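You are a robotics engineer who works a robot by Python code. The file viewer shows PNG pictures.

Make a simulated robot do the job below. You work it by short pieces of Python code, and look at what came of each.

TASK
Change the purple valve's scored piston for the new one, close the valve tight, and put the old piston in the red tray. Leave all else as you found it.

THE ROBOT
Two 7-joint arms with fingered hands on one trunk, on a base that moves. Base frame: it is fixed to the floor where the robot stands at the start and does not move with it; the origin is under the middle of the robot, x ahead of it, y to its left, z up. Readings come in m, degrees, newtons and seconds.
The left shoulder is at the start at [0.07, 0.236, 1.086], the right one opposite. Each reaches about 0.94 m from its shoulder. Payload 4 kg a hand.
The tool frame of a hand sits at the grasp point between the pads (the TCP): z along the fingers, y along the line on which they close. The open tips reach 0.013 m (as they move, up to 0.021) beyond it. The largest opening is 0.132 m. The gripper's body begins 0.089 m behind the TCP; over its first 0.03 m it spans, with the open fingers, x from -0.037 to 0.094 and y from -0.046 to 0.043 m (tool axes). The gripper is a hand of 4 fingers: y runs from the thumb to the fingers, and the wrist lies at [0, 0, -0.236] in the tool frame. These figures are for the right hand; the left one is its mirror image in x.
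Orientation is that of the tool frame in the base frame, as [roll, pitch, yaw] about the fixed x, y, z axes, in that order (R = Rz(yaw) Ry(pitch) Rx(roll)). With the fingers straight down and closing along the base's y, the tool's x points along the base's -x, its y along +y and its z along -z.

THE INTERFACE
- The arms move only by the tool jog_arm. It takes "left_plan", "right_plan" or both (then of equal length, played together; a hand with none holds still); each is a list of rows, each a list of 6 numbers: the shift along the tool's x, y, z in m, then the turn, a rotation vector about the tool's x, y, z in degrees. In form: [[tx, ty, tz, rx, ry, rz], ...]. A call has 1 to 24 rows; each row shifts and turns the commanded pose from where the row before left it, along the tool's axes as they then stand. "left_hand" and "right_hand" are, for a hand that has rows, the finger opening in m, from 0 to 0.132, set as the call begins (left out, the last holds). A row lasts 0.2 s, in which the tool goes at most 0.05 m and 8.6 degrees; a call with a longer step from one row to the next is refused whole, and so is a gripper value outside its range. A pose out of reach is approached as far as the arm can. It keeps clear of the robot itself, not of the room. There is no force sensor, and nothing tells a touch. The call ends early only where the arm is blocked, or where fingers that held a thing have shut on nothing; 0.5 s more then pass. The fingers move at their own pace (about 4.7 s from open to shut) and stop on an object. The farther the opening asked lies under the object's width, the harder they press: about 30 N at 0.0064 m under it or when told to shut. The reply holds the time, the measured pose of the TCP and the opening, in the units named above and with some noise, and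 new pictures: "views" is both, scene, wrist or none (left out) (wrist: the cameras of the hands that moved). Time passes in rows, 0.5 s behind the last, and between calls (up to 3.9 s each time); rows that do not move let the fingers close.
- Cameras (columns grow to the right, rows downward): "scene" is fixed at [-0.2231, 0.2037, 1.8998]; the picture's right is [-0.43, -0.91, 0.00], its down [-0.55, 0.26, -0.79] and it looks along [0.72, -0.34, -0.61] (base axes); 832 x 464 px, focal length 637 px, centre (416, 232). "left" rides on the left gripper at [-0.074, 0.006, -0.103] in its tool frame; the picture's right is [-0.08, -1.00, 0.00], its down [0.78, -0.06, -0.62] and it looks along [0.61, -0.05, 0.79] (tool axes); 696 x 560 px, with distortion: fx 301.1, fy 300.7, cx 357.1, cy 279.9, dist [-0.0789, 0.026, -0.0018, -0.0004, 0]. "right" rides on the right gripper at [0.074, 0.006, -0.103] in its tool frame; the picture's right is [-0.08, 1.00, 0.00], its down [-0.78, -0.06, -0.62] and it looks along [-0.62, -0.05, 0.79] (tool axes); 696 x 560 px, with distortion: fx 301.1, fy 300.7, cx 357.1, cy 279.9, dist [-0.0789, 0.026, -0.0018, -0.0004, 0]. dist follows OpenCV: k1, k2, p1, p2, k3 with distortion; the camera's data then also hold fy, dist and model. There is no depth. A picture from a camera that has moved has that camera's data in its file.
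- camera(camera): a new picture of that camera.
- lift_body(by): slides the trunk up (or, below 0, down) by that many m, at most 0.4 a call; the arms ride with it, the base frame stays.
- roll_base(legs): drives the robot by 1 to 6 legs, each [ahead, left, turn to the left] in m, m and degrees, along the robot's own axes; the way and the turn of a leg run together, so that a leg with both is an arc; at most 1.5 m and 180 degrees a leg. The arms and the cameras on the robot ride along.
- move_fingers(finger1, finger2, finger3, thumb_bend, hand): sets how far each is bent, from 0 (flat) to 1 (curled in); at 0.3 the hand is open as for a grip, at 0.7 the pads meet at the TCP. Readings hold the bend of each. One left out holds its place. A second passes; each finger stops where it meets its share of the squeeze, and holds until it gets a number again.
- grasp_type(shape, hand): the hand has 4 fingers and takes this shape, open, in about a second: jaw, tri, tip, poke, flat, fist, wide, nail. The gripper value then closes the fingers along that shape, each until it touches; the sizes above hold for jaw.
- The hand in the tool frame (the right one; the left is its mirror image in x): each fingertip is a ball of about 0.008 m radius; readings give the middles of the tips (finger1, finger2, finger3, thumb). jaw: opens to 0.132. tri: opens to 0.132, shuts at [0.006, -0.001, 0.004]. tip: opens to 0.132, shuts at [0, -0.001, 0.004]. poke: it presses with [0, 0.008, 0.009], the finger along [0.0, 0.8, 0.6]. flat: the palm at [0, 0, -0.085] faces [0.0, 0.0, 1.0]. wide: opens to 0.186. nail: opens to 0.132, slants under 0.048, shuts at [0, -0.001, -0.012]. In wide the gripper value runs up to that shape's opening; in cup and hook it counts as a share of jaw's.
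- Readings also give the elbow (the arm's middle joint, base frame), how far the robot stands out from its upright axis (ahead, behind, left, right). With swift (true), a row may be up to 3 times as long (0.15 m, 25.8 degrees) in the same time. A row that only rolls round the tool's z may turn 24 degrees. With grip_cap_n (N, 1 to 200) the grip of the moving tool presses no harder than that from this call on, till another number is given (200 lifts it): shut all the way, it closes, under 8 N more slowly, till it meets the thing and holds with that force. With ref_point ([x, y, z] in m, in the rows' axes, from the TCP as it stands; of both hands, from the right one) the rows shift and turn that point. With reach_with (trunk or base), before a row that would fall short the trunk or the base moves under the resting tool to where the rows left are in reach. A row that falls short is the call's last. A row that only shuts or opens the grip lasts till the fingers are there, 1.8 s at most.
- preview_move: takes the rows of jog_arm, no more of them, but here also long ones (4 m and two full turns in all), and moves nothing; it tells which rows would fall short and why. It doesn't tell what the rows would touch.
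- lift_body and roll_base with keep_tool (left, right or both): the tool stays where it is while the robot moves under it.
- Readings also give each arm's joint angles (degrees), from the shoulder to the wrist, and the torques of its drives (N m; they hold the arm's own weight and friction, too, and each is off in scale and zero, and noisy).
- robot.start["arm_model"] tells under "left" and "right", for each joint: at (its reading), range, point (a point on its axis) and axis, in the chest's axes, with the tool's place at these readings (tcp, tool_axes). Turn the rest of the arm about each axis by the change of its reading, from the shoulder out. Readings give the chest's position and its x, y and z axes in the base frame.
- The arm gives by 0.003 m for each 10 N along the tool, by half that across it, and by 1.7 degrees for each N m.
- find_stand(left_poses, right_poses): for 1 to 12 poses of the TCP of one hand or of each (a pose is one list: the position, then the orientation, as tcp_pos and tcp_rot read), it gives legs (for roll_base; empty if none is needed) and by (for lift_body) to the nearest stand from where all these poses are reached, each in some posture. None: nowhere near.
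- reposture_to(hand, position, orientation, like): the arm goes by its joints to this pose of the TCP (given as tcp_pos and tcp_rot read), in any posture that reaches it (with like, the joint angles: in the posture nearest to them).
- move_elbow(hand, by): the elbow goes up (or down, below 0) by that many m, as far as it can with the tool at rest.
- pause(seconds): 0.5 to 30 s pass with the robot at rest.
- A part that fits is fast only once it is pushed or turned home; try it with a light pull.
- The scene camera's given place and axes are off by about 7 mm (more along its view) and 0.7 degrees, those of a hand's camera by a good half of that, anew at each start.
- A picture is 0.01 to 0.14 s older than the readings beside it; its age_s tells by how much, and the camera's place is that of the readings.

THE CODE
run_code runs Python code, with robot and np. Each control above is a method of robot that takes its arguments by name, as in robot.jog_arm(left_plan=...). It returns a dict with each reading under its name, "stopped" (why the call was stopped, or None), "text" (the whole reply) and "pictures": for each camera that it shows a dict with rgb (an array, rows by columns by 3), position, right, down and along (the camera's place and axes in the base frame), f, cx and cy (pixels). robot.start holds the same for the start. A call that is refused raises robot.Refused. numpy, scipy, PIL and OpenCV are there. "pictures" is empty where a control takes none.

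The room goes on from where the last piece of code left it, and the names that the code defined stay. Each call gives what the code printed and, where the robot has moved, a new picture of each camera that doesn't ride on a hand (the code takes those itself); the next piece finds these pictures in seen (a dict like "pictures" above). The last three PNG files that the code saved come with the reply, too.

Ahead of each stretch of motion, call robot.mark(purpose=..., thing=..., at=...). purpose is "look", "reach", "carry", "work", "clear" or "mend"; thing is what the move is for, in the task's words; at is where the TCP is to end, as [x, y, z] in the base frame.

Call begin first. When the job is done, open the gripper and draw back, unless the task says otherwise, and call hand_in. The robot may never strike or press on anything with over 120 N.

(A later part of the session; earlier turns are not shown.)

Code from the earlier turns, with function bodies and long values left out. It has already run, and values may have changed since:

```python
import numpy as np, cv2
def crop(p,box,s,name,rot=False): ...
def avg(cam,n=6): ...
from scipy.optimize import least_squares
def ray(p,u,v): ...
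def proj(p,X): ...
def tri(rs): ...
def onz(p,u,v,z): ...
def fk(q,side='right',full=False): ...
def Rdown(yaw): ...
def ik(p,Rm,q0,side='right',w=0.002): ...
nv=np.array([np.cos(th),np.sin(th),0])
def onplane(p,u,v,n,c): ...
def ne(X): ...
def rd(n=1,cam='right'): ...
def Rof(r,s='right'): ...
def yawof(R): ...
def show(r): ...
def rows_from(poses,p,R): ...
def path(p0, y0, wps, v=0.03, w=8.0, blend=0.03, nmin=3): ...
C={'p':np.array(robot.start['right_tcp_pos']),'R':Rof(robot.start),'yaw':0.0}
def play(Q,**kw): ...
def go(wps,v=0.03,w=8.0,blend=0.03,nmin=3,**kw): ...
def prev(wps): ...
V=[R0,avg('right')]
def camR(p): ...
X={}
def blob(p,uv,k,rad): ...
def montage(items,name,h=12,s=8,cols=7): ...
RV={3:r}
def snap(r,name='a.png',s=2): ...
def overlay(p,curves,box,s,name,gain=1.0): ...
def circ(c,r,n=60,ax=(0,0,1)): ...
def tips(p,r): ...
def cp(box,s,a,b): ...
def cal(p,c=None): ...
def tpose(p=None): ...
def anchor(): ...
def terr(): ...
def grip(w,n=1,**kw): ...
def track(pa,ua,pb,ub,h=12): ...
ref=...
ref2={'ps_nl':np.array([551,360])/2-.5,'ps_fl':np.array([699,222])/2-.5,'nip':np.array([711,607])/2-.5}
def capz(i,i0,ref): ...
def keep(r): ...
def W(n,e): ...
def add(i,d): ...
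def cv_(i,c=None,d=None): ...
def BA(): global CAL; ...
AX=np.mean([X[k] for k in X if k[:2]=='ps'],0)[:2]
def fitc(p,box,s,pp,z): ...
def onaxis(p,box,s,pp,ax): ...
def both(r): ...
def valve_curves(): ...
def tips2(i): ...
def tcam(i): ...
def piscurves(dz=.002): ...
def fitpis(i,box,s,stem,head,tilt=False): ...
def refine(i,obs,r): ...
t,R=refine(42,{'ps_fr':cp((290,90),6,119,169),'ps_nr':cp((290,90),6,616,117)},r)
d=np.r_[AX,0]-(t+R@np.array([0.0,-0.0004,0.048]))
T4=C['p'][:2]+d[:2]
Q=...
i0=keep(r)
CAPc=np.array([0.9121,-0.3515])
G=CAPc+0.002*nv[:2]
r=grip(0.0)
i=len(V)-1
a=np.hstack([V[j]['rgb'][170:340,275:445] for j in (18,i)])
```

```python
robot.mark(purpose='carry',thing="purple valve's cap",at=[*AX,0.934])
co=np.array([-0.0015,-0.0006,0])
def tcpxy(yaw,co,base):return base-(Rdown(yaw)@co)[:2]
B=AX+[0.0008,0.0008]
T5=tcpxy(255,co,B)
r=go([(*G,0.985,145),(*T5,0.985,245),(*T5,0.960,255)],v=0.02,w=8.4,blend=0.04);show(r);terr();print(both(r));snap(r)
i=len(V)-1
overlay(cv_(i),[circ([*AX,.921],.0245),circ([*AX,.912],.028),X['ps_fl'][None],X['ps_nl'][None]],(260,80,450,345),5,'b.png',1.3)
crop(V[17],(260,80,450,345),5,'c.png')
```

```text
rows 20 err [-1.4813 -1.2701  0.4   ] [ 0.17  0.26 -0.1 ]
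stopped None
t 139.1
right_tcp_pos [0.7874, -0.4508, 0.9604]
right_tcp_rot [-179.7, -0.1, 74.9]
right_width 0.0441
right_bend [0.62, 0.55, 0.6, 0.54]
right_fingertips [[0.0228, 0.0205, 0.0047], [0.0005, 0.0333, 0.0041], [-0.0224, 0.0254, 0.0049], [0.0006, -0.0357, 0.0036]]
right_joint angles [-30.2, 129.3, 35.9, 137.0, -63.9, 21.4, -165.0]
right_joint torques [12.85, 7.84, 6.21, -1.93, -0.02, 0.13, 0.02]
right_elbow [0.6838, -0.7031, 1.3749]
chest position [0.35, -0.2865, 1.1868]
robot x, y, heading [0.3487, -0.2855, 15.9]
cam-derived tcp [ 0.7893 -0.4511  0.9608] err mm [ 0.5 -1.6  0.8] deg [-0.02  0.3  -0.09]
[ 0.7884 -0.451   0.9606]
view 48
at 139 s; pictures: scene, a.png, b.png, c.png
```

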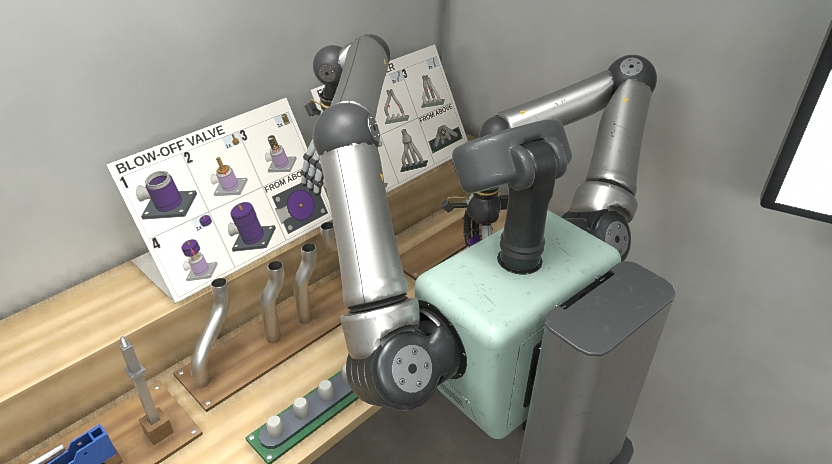

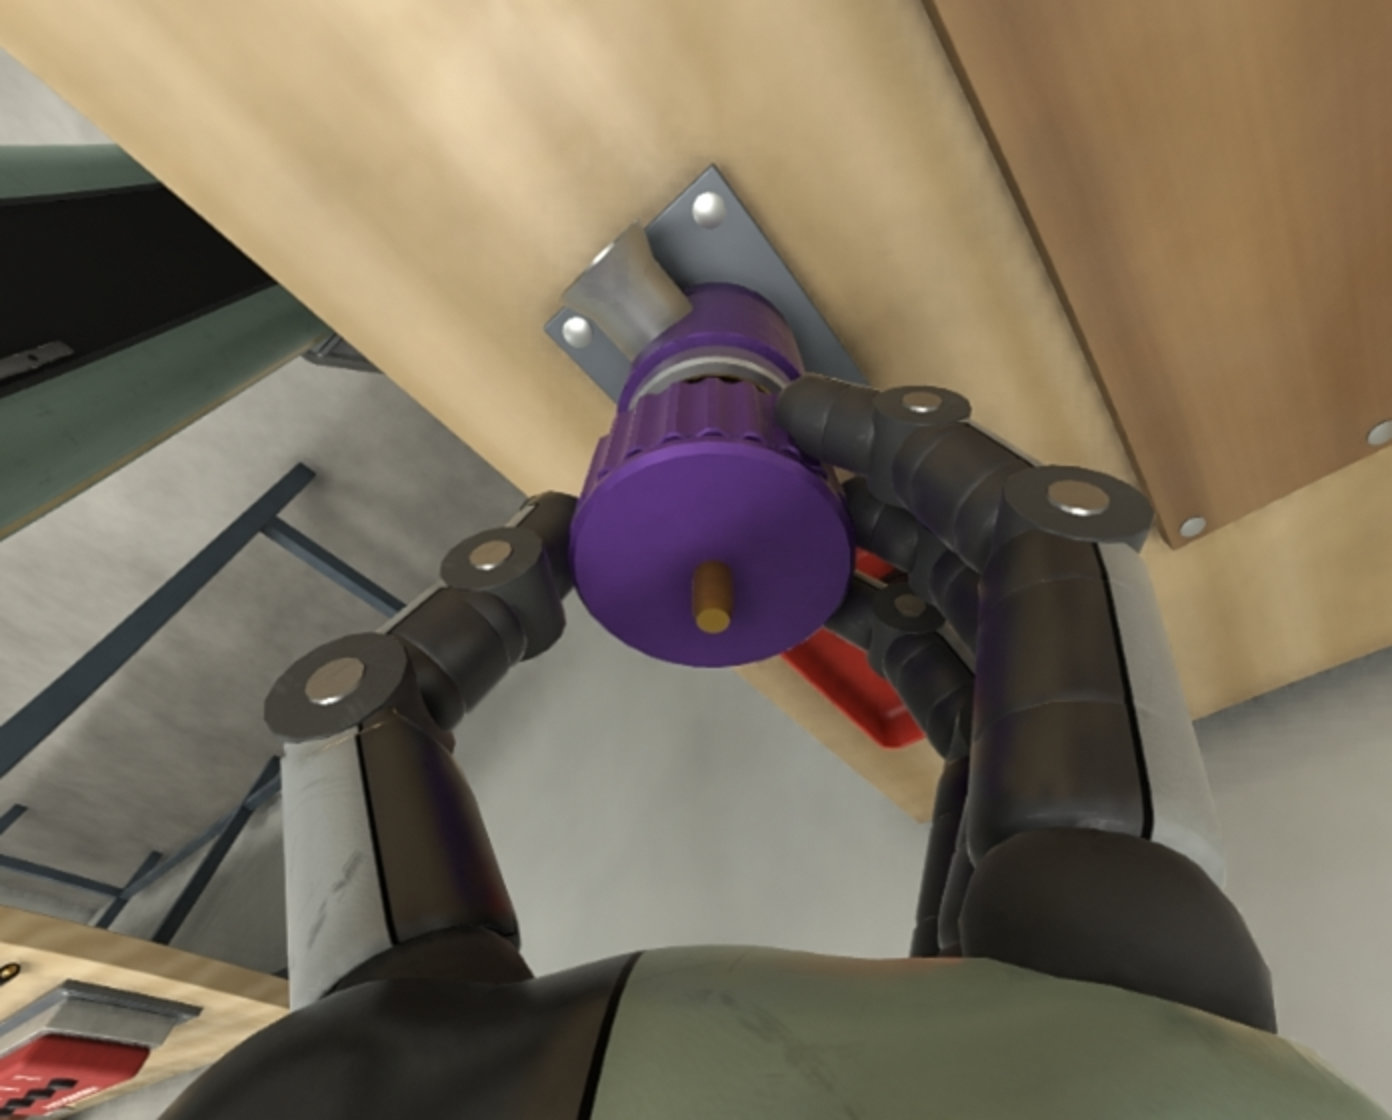

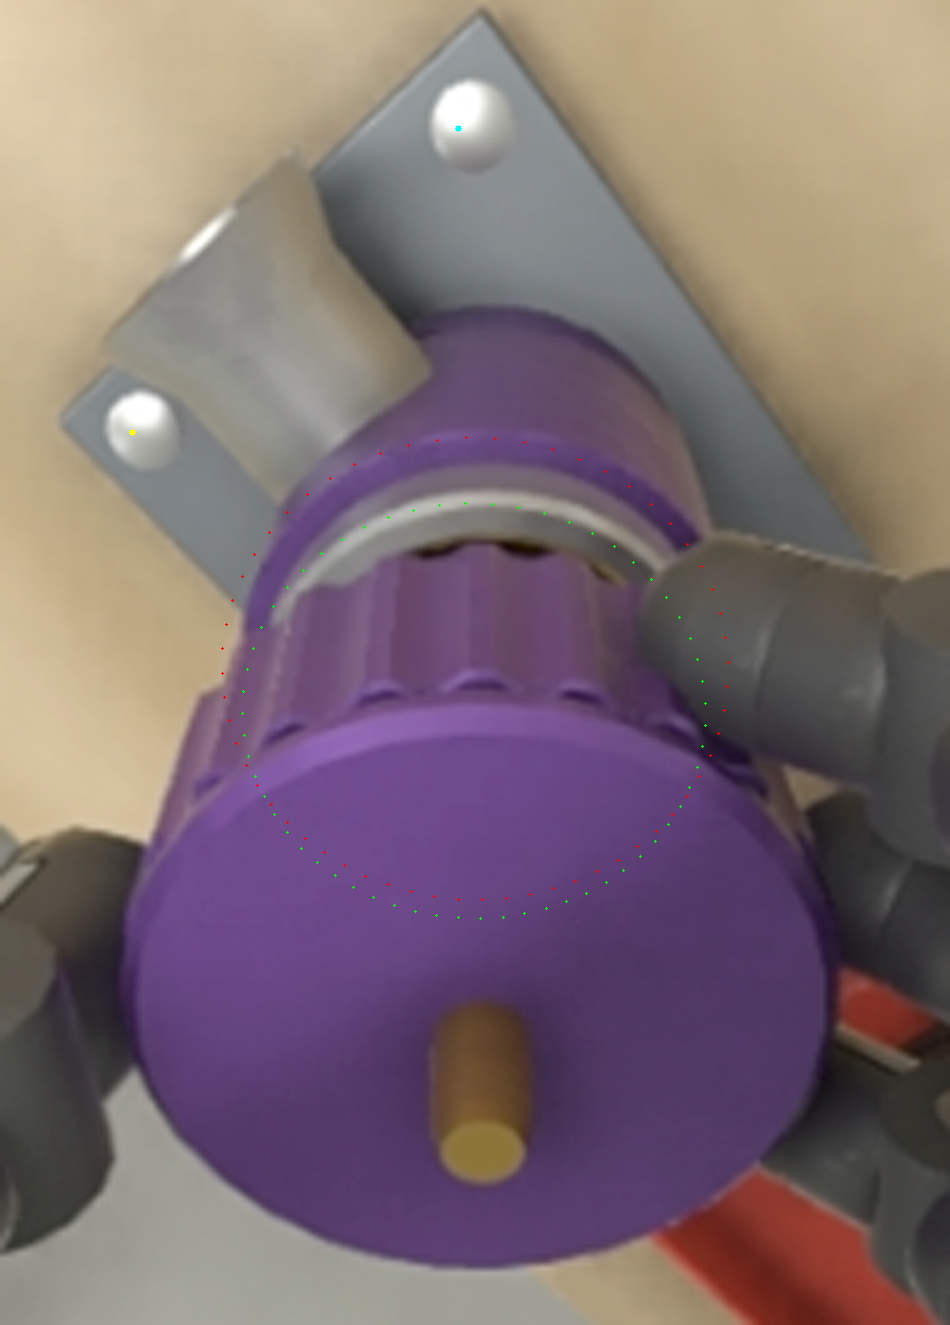

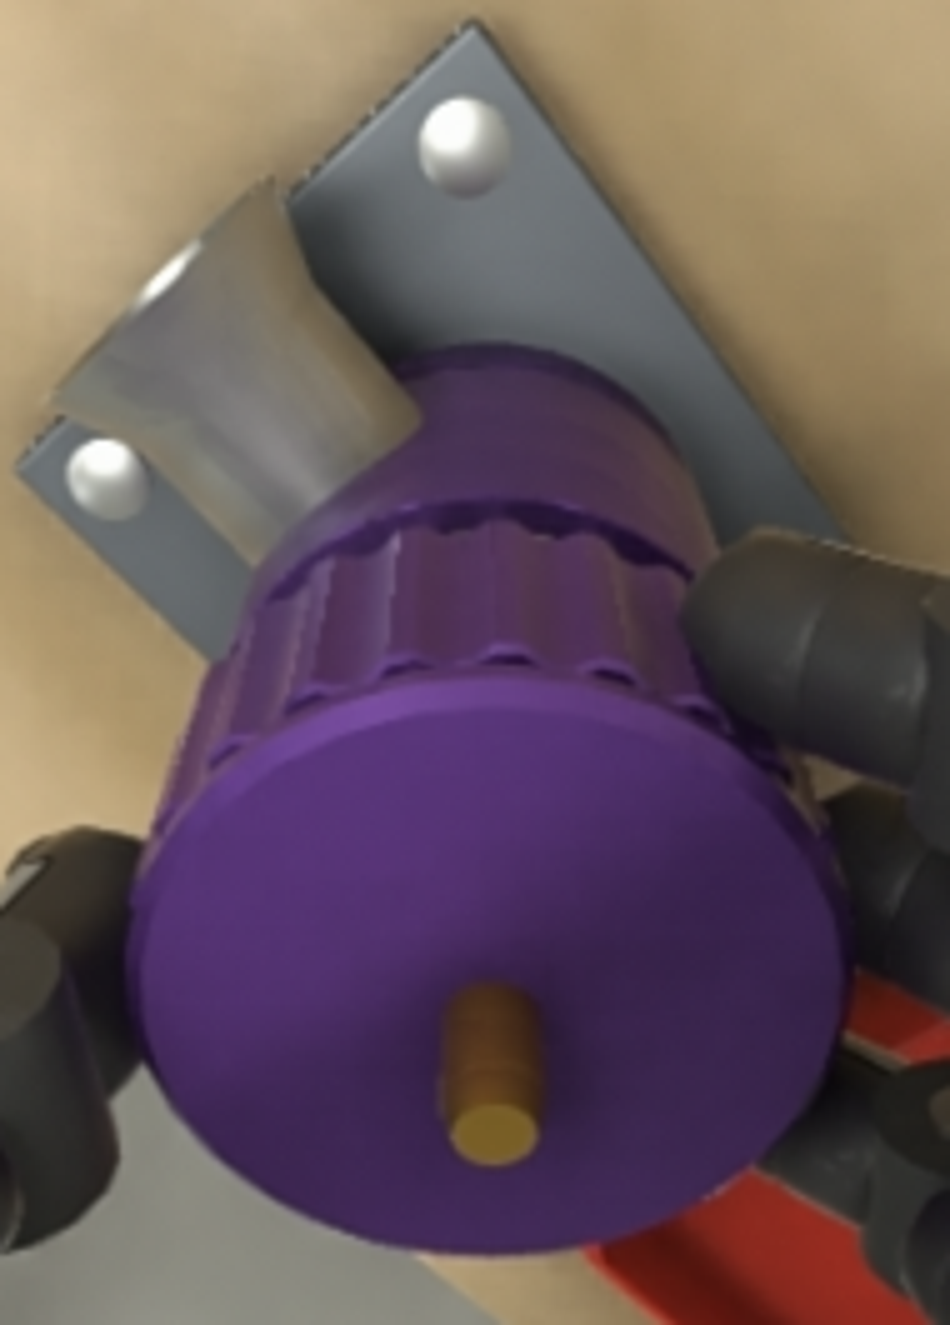

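```python
def fitcap(i,box,s,nip,left,right,bottom):
    p=tcam(i)
    def f(x):
        uv=proj(p,circ(x+[0,0,.0145],.0288,360))
        return np.r_[proj(p,x)[0]-cp(box,s,*nip),uv[:,0].min()-cp(box,s,left,0)[0],uv[:,0].max()-cp(box,s,right,0)[0],uv[:,1].max()-cp(box,s,0,bottom)[1]]
    s_=least_squares(f,np.array([0,0,-.024]),x_scale=.001);print(s_.x*1000,s_.fun.round(2));return s_.x
bx=(260,80)
c17=fitcap(17,bx,5,(494,1134),128,853,1255);c48=fitcap(48,bx,5,(482,1152),122,839,1269)
t17,R17=refine(17,{'ps_fl':cp(bx,5,464,147),'ps_nl':cp(bx,5,106,479)},RV[17])
t48,R48=refine(48,{'ps_fl':cp(bx,5,472,125),'ps_nl':cp(bx,5,142,430),'b_nr':np.array([1192,526.5])/2-.5},RV[48])
print(t17,t17+R17@c17,t17+R17@(c17+[0,0,.042]));print(t48,t48+R48@c48,t48+R48@(c48+[0,0,.042]),AX)
```

```text
[ -0.2211   0.0133 -23.8089] [-0.41  0.04  0.22  0.23 -0.05]
[ -2.1125  -0.9635 -23.6963] [-0.28  0.13  0.13  0.17 -0.17]
[ 0.7875 -0.4517  0.9397] [ 0.7874 -0.4519  0.9636] [ 0.7875 -0.4519  0.9216]
[ 0.7879 -0.4511  0.9601] [ 0.7866 -0.4529  0.9838] [ 0.7863 -0.4529  0.9418] [ 0.7871 -0.4516]
at 139 s; pictures: none, as the robot has not moved
```

```python
co=np.array([-0.002,-0.00095,0])
T6=C['p'][:2]+[0.0008,0.0011]
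B=T6+(Rdown(255)@co)[:2];print(B)
Q=np.vstack([path(C['p'],C['yaw'],[(*T6,0.955,255),(*T6,0.9315,255)],v=0.004,blend=0.003)])
r=play(Q);show(r);terr();print(both(r));snap(r);capz(len(V)-1,7,ref2)
crop(V[-1],(260,80,450,345),5,'c.png')
```

```text
[ 0.7882 -0.4501]
stopped None
t 141.2
right_tcp_pos [0.7897, -0.4494, 0.9344]
right_tcp_rot [179.9, 0.2, 74.8]
right_width 0.044
right_bend [0.63, 0.55, 0.6, 0.54]
right_fingertips [[0.0228, 0.0205, 0.0047], [0.0005, 0.0333, 0.0041], [-0.0224, 0.0254, 0.0049], [0.0006, -0.0357, 0.0036]]
right_joint angles [-34.3, 130.1, 34.6, 136.8, -61.4, 16.6, -164.6]
right_joint torques [10.71, 7.16, 4.57, -1.31, 0.25, -0.38, -0.01]
right_elbow [0.697, -0.6944, 1.367]
chest position [0.349, -0.2862, 1.1866]
robot x, y, heading [0.3487, -0.2856, 15.9]
cam-derived tcp [ 0.7885 -0.4502  0.934 ] err mm [-1.2 -1.7  2.5] deg [-0.07 -0.05 -0.22]
[ 0.7891 -0.4498  0.9342]
view 49
49 {'ps_nl': array([277.56, 181.56]), 'ps_fl': array([350.81, 113.81]), 'nip': array([354.81, 310.62])} [ 0.1 -0.3 -1.2] nip z 0.9574 [0.0, 0.0] tcp [ 0.7887 -0.4505  0.9328]
at 141 s; pictures: scene, a.png, c.png
```

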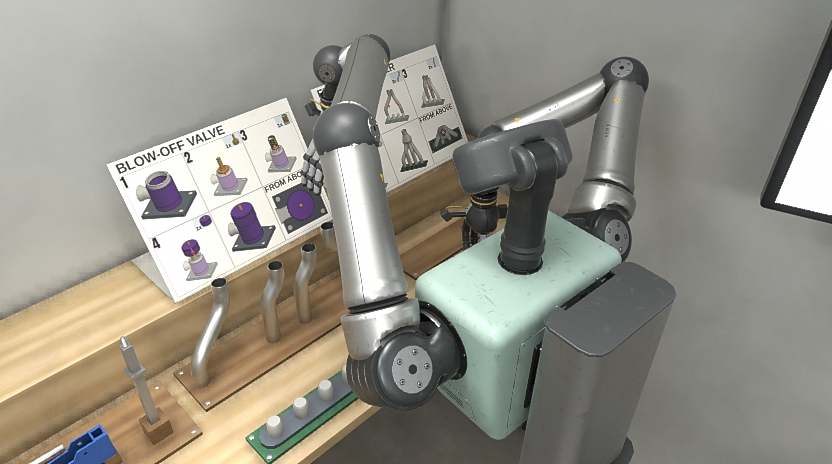

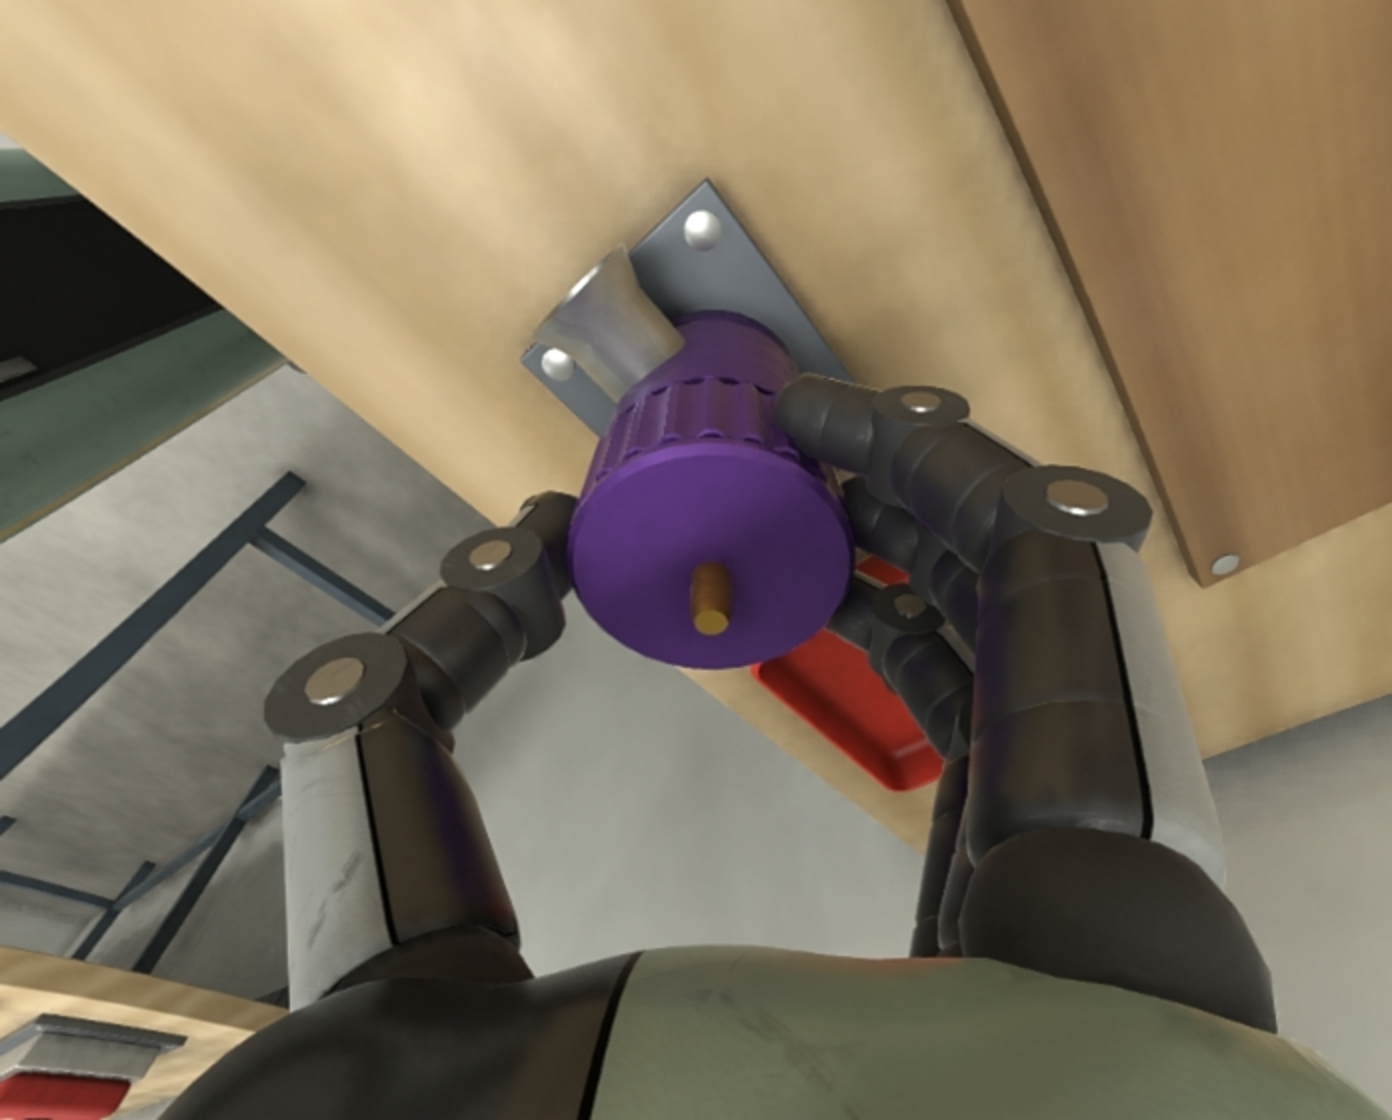

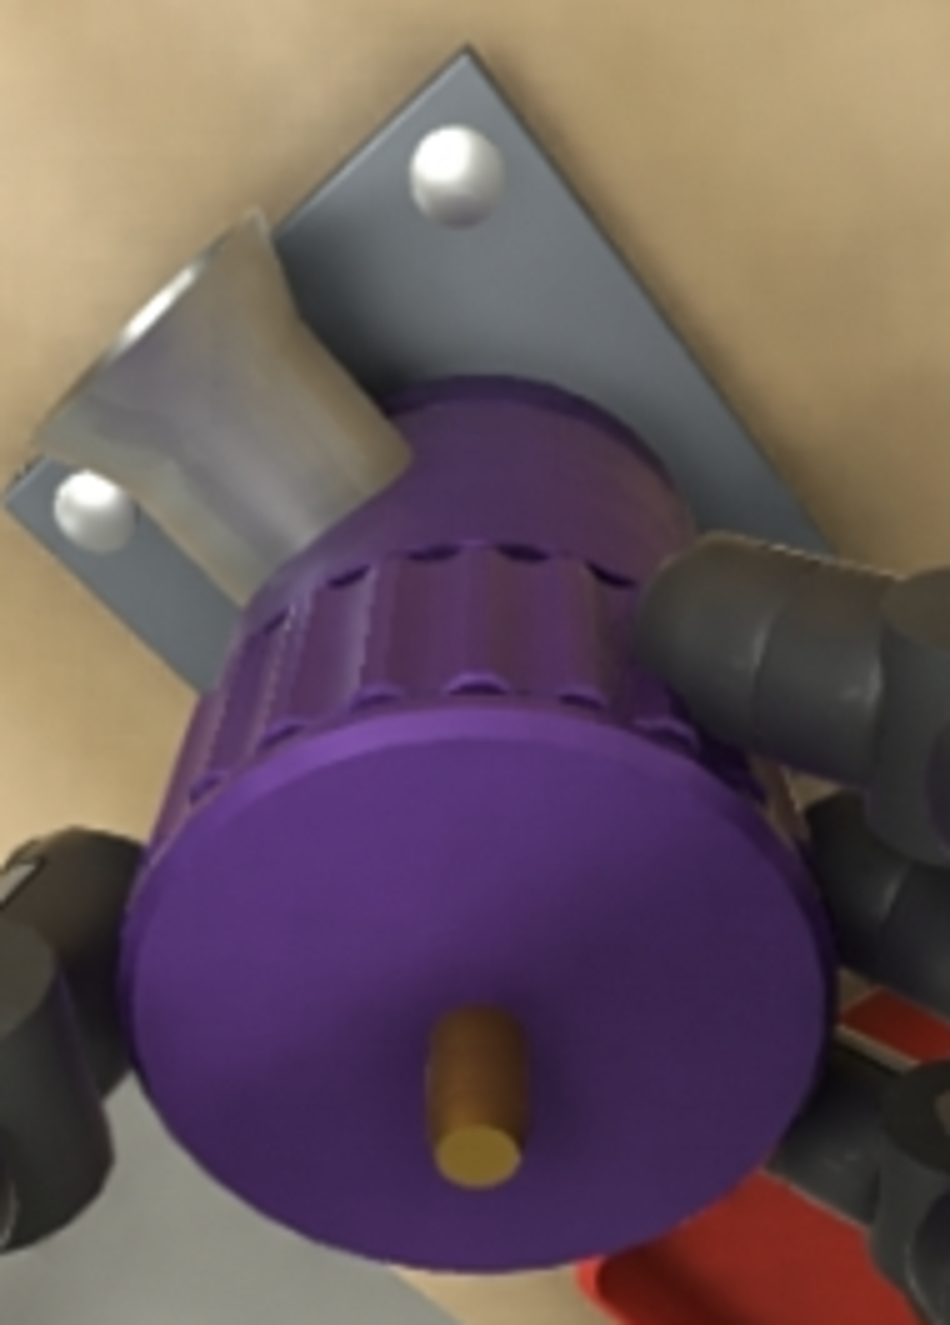

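```python
for j in (7,10,14,49):capz(j,7,ref2)
for j in (5,9,12,16):capz(j,5,ref)
robot.mark(purpose='work',thing="purple valve's cap (screw on)",at=[*AX,0.930])
def screw(y1,z1,co,B,w=16.):
    Q=path(C['p'],C['yaw'],[(*C['p'][:2],z1,y1)],w=w)
    for q in Q:q[:2]=tcpxy(q[3],co,B)
    return play(Q)
B=B+[-0.0002,-0.0004]
r=screw(-75,0.9298,co,B);show(r);terr();snap(r);capz(len(V)-1,5,ref)
crop(V[-1],(260,80,450,345),5,'c.png')
```

```text
7 {'ps_nl': array([275. , 179.5]), 'ps_fl': array([349. , 110.5]), 'nip': array([355., 303.])} [-0.3 -0.4 -0.6] nip z 0.9551 [0.0001, 0.0001] tcp [ 0.7881 -0.4529  0.9316]
10 {'ps_nl': array([277.81, 178.63]), 'ps_fl': array([351.19, 110.87]), 'nip': array([356.56, 302.94])} [ 0.4 -1.  -1.1] nip z 0.9563 [0.0, 0.0] tcp [ 0.7878 -0.4515  0.9344]
14 {'ps_nl': array([277.69, 176.81]), 'ps_fl': array([349.87, 109.13]), 'nip': array([356.19, 299.19])} [-0.9 -0.8 -0.5] nip z 0.9576 [0.0, 0.0] tcp [ 0.7878 -0.4523  0.9369]
49 {'ps_nl': array([277.56, 181.56]), 'ps_fl': array([350.81, 113.81]), 'nip': array([354.81, 310.62])} [ 0.1 -0.3 -1.2] nip z 0.9574 [0.0, 0.0] tcp [ 0.7887 -0.4505  0.9328]
5 {'ps_nl': array([290.5, 141. ]), 'ps_fl': array([395.5, 120.5]), 'nip': array([355., 304.]), 'horn': array([322.5, 177.5])} [ 0.7 -0.6 -0.4] nip z 0.9536 [0.0001, 0.0001] tcp [ 0.7886 -0.4523  0.9297]
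9 {'ps_nl': array([293.25, 141.63]), 'ps_fl': array([396.56, 121.44]), 'nip': array([357.87, 303.63]), 'horn': array([324.81, 177.44])} [-0.6 -0.5 -0.3] nip z 0.9549 [0.0001, 0.0001] tcp [ 0.7873 -0.4513  0.9326]
12 {'ps_nl': array([293.69, 139.19]), 'ps_fl': array([396.25, 119.69]), 'nip': array([357.37, 300.69]), 'horn': array([325.19, 174.37])} [-0.5 -0.3  0.3] nip z 0.956 [0.0001, 0.0001] tcp [ 0.7874 -0.4519  0.9347]
16 {'ps_nl': array([294.38, 140.44]), 'ps_fl': array([397.44, 120.69]), 'nip': array([357.69, 306.12]), 'horn': array([325.75, 175.69])} [-0.2 -0.6 -0.6] nip z 0.9575 [0.0001, 0.0001] tcp [ 0.7874 -0.4517  0.9335]
stopped None
t 146.2
right_tcp_pos [0.7874, -0.449, 0.9333]
right_tcp_rot [179.7, -0.2, 105.1]
right_width 0.044
right_bend [0.63, 0.55, 0.6, 0.54]
right_fingertips [[0.0236, 0.02, 0.0051], [0.0005, 0.0333, 0.0041], [-0.0224, 0.0254, 0.0049], [0.0006, -0.0357, 0.0036]]
right_joint angles [-41.8, 124.7, 44.9, 136.8, -69.4, 14.8, 164.6]
right_joint torques [10.07, 6.65, 4.41, -0.58, 0.66, -0.25, 0.01]
right_elbow [0.7052, -0.7113, 1.3305]
chest position [0.3489, -0.2865, 1.1871]
robot x, y, heading [0.3487, -0.2855, 15.9]
cam-derived tcp [ 0.7879 -0.4488  0.9337] err mm [-0.6 -0.5  3.9] deg [ 0.23 -0.19 -0.07]
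view 50
50 {'ps_nl': array([293.12, 145.13]), 'ps_fl': array([395.81, 126.38]), 'nip': array([355.25, 310.5 ]), 'horn': array([324.31, 181.31])} [-0.1 -0.4 -1.1] nip z 0.9566 [0.0, 0.0] tcp [ 0.7878 -0.4492  0.9327]
at 146 s; pictures: scene, a.png, c.png
```

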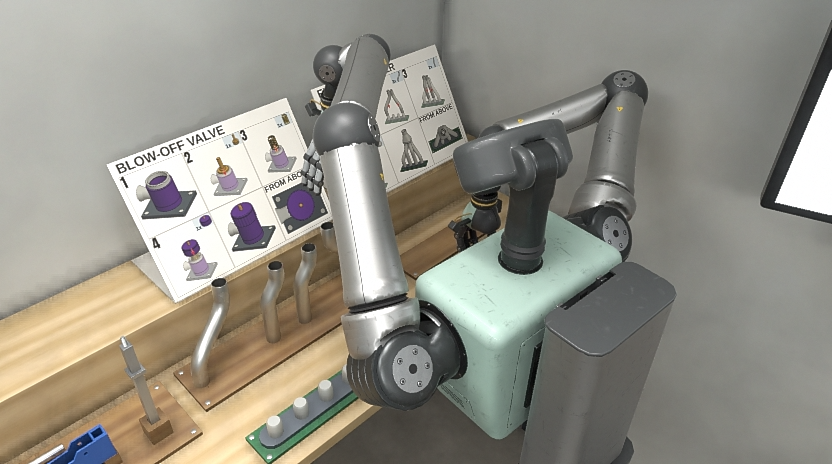

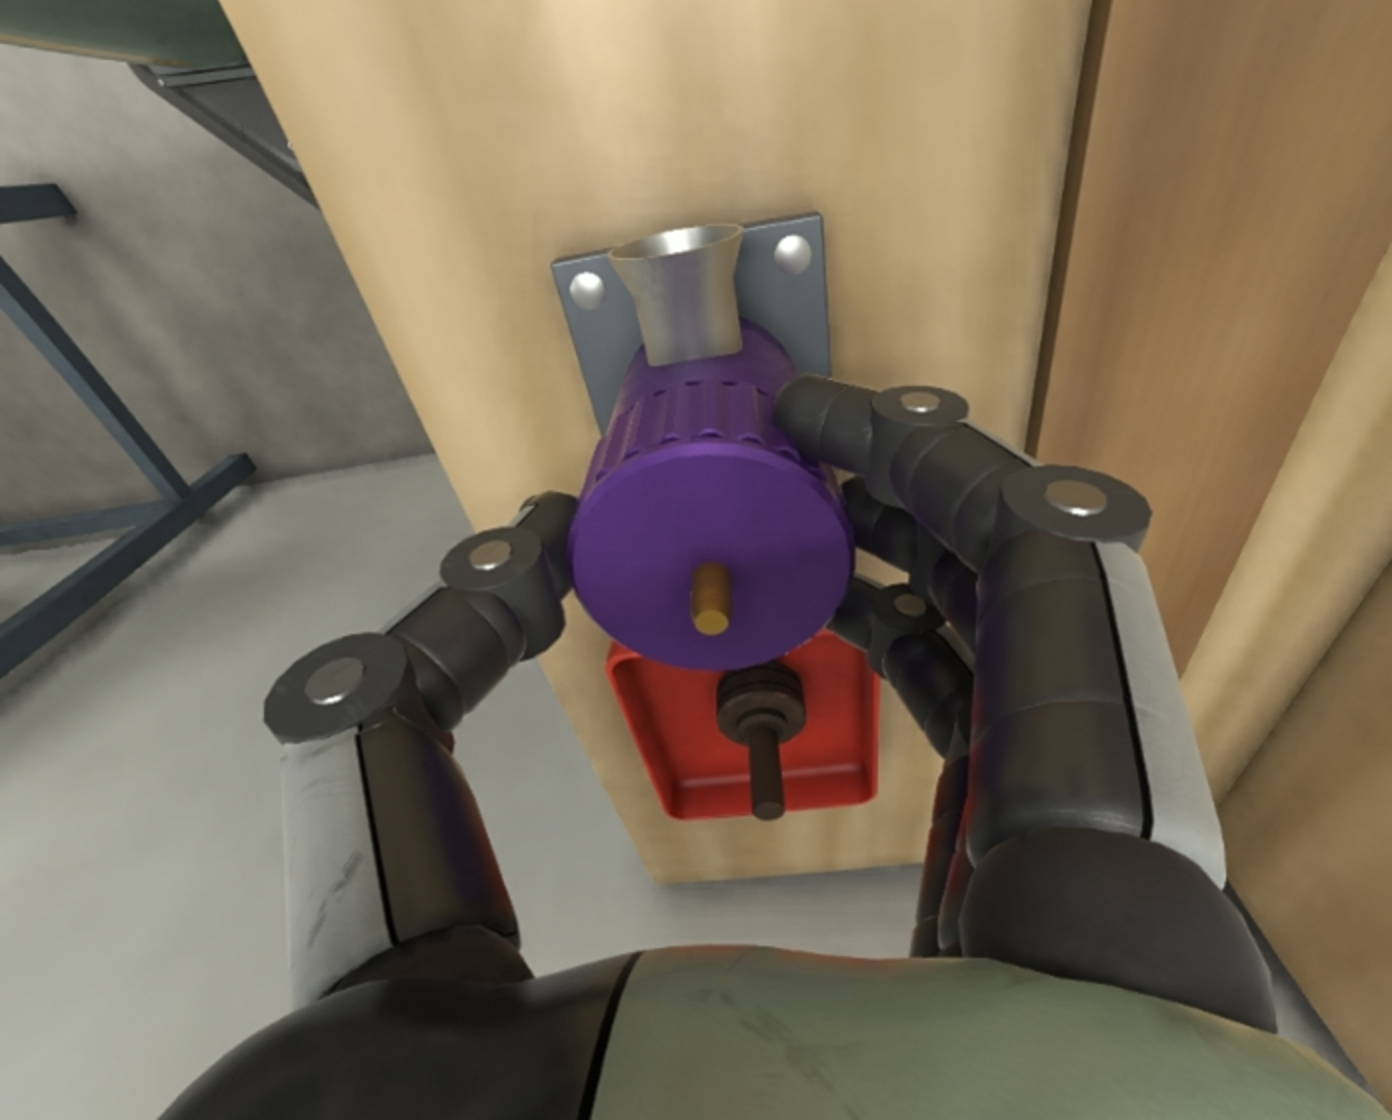

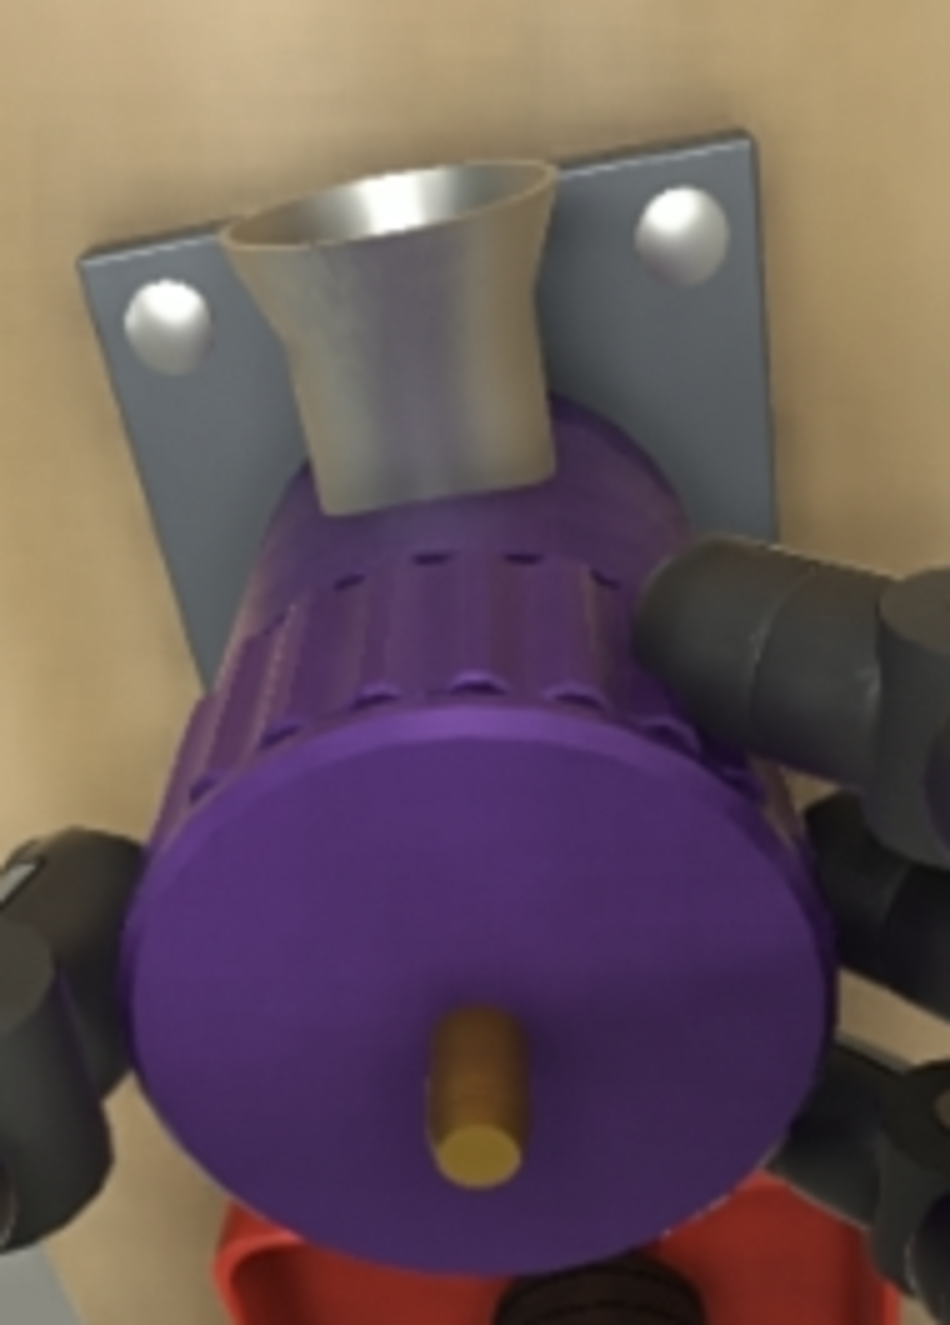

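```python
B=AX+[0.0006,0.0006];z0=np.zeros(3)
r=grip(0.074)
r=go([(*B,0.9318,255)],w=23.0);capz(keep(r),7,ref2)
r=grip(0.0);capz(keep(r),7,ref2);show(r)
r=screw(-75,0.9294,z0,B,18.);show(r);terr();snap(r);capz(len(V)-1,5,ref)
i=len(V)-1
a=np.hstack([V[j]['rgb'][160:345,275:440] for j in (i-2,i-1,i)]);crop(a,(0,0,495,185),3,'b.png')
```

```text
rows 16 err [ 1.2865 -1.5765 -0.2   ] [-0.05  0.22  0.2 ]
51 {'ps_nl': array([277.19, 178.62]), 'ps_fl': array([352.62, 109.88]), 'nip': array([356.06, 309.56])} [ 0.4 -0.1 -0.9] nip z 0.9565 [0.0001, 0.0001] tcp [ 0.7875 -0.4526  0.9301]
52 {'ps_nl': array([277.69, 179.31]), 'ps_fl': array([353.19, 110.12]), 'nip': array([357.62, 310.5 ])} [ 0.3 -0.2 -1.1] nip z 0.9564 [0.0001, 0.0001] tcp [ 0.787  -0.4523  0.9295]
stopped None
t 153.7
right_tcp_pos [0.7885, -0.4523, 0.9312]
right_tcp_rot [-179.9, 0.0, 74.9]
right_width 0.0458
right_bend [0.6, 0.55, 0.6, 0.54]
right_fingertips [[0.0225, 0.0253, 0.0051], [0.0, 0.0349, 0.0048], [-0.0224, 0.0237, 0.0055], [-0.0008, -0.0338, 0.0027]]
right_joint angles [-34.9, 129.3, 34.7, 137.2, -61.8, 15.8, -164.9]
right_joint torques [13.61, 6.65, 6.0, -1.41, -0.17, -0.03, -0.04]
right_elbow [0.6977, -0.698, 1.3633]
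chest position [0.3501, -0.2862, 1.186]
robot x, y, heading [0.3487, -0.2855, 15.9]
stopped None
t 158.2
right_tcp_pos [0.787, -0.4511, 0.9282]
right_tcp_rot [-179.9, -0.4, 105.2]
right_width 0.0454
right_bend [0.6, 0.55, 0.6, 0.54]
right_fingertips [[0.0225, 0.0253, 0.0051], [0.0, 0.0327, 0.0044], [-0.0224, 0.0237, 0.0055], [-0.0008, -0.0338, 0.0027]]
right_joint angles [-41.8, 124.0, 44.1, 136.9, -69.1, 14.3, 163.9]
right_joint torques [13.26, 7.11, 5.86, -1.56, -0.39, -0.1, -0.05]
right_elbow [0.7052, -0.7141, 1.3289]
chest position [0.3505, -0.2856, 1.1878]
robot x, y, heading [0.3487, -0.2855, 15.9]
cam-derived tcp [ 0.7873 -0.4513  0.9292] err mm [-0.4 -0.2 -0.2] deg [0.45 0.01 0.09]
view 53
53 {'ps_nl': array([293.81, 142.25]), 'ps_fl': array([399.12, 123.13]), 'nip': array([357.81, 310.12]), 'horn': array([325.69, 179.13])} [ 0.  -0.7 -0.3] nip z 0.9555 [0.0, 0.0] tcp [ 0.7873 -0.4519  0.9289]
at 158 s; pictures: scene, a.png, b.png
```

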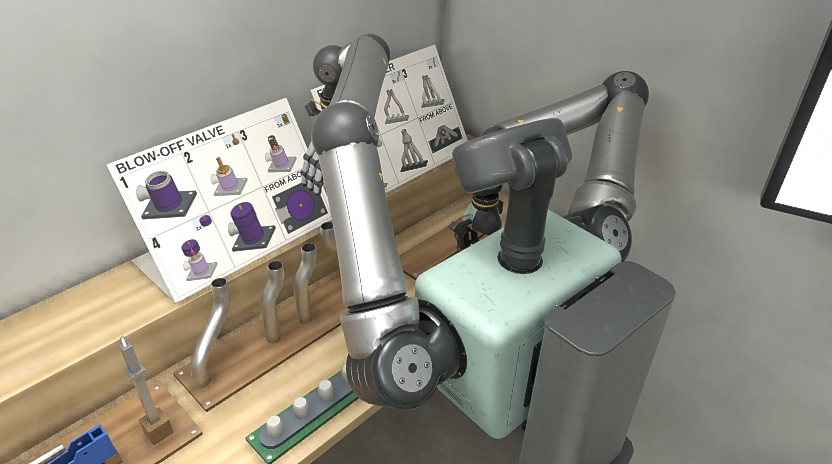

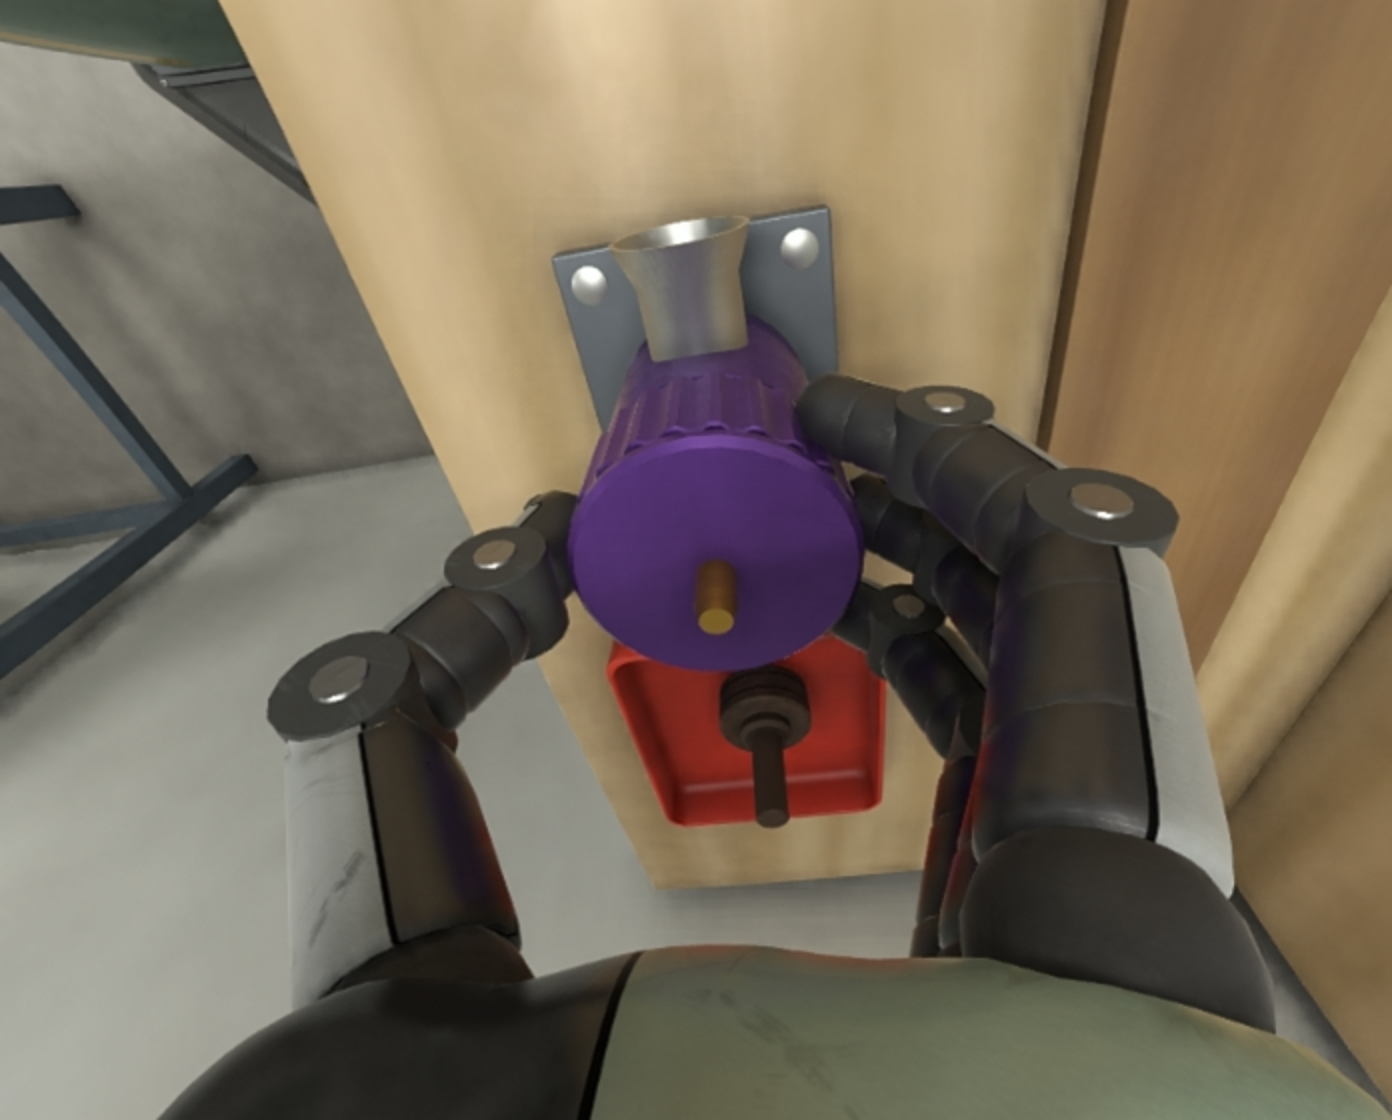

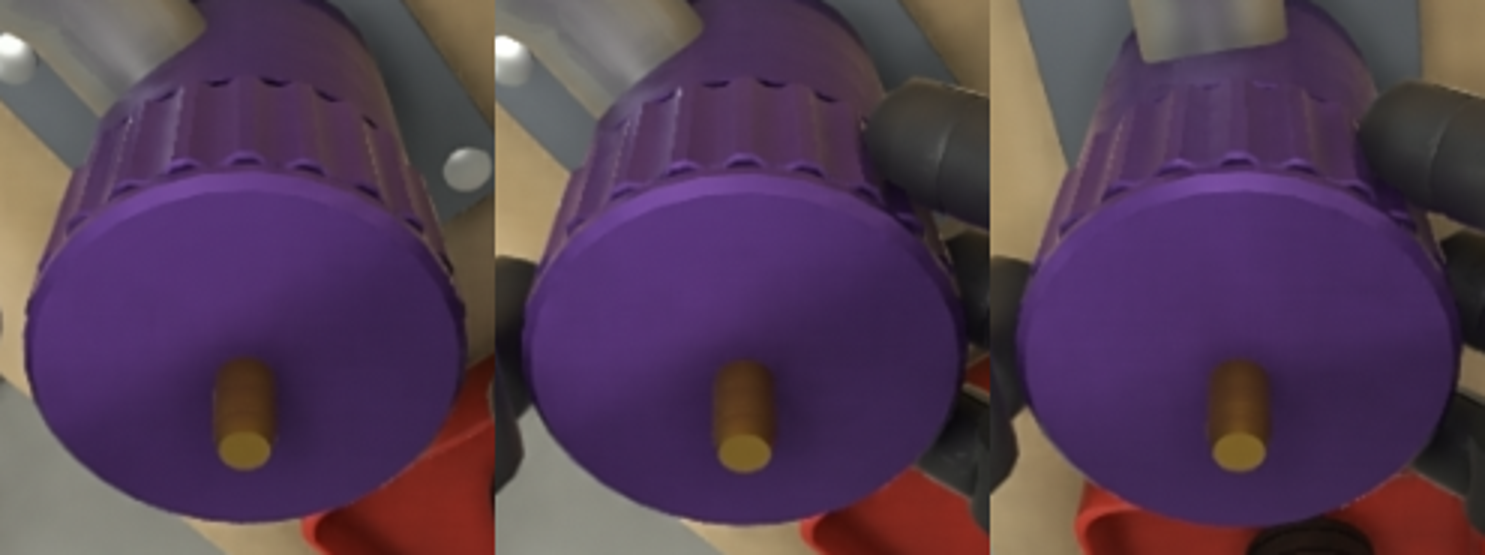

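```python
r=grip(0.074)
r=go([(*B,0.9312,255)],w=23.0);capz(keep(r),7,ref2)
r=grip(0.0);capz(keep(r),7,ref2)
r=screw(-75,0.9290,z0,B,18.);show(r);terr();snap(r);capz(len(V)-1,5,ref)
i=len(V)-1
a=np.hstack([V[j]['rgb'][160:345,275:440] for j in (i-2,i-1,i)]);crop(a,(0,0,495,185),3,'b.png')
```

```text
rows 16 err [-0.9135 -1.0765 -1.2   ] [0.05 0.19 0.2 ]
54 {'ps_nl': array([277.87, 178.69]), 'ps_fl': array([353.75, 109.63]), 'nip': array([357.69, 307.88])} [ 0.6 -0.8 -0.9] nip z 0.9553 [0.0002, 0.0002] tcp [ 0.787  -0.4528  0.9292]
55 {'ps_nl': array([277.88, 179.56]), 'ps_fl': array([353.56, 110.12]), 'nip': array([358.25, 309.06])} [ 0.1 -0.6 -1.4] nip z 0.9553 [0.0001, 0.0001] tcp [ 0.7869 -0.4524  0.9289]
stopped None
t 169.9
right_tcp_pos [0.7878, -0.4517, 0.9285]
right_tcp_rot [-179.8, -0.2, 105.2]
right_width 0.0455
right_bend [0.6, 0.55, 0.6, 0.54]
right_fingertips [[0.0225, 0.0249, 0.0051], [0.0001, 0.0343, 0.0048], [-0.023, 0.0233, 0.0047], [-0.0005, -0.0339, 0.0037]]
right_joint angles [-41.7, 124.4, 44.0, 137.0, -69.1, 14.4, 164.1]
right_joint torques [12.81, 6.14, 6.0, -0.29, 0.43, 0.57, -0.01]
right_elbow [0.7087, -0.7132, 1.332]
chest position [0.3493, -0.2863, 1.1862]
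robot x, y, heading [0.3487, -0.2856, 15.9]
cam-derived tcp [ 0.7867 -0.4511  0.9279] err mm [-1.  -0.1 -1.1] deg [0.25 0.05 0.17]
view 56
56 {'ps_nl': array([294.38, 141.87]), 'ps_fl': array([400.5 , 122.69]), 'nip': array([358.44, 309.13]), 'horn': array([326.31, 179.25])} [ 0.2 -1.1 -0. ] nip z 0.9541 [0.0, 0.0] tcp [ 0.7869 -0.4522  0.9279]
at 170 s; pictures: scene, a.png, b.png
```

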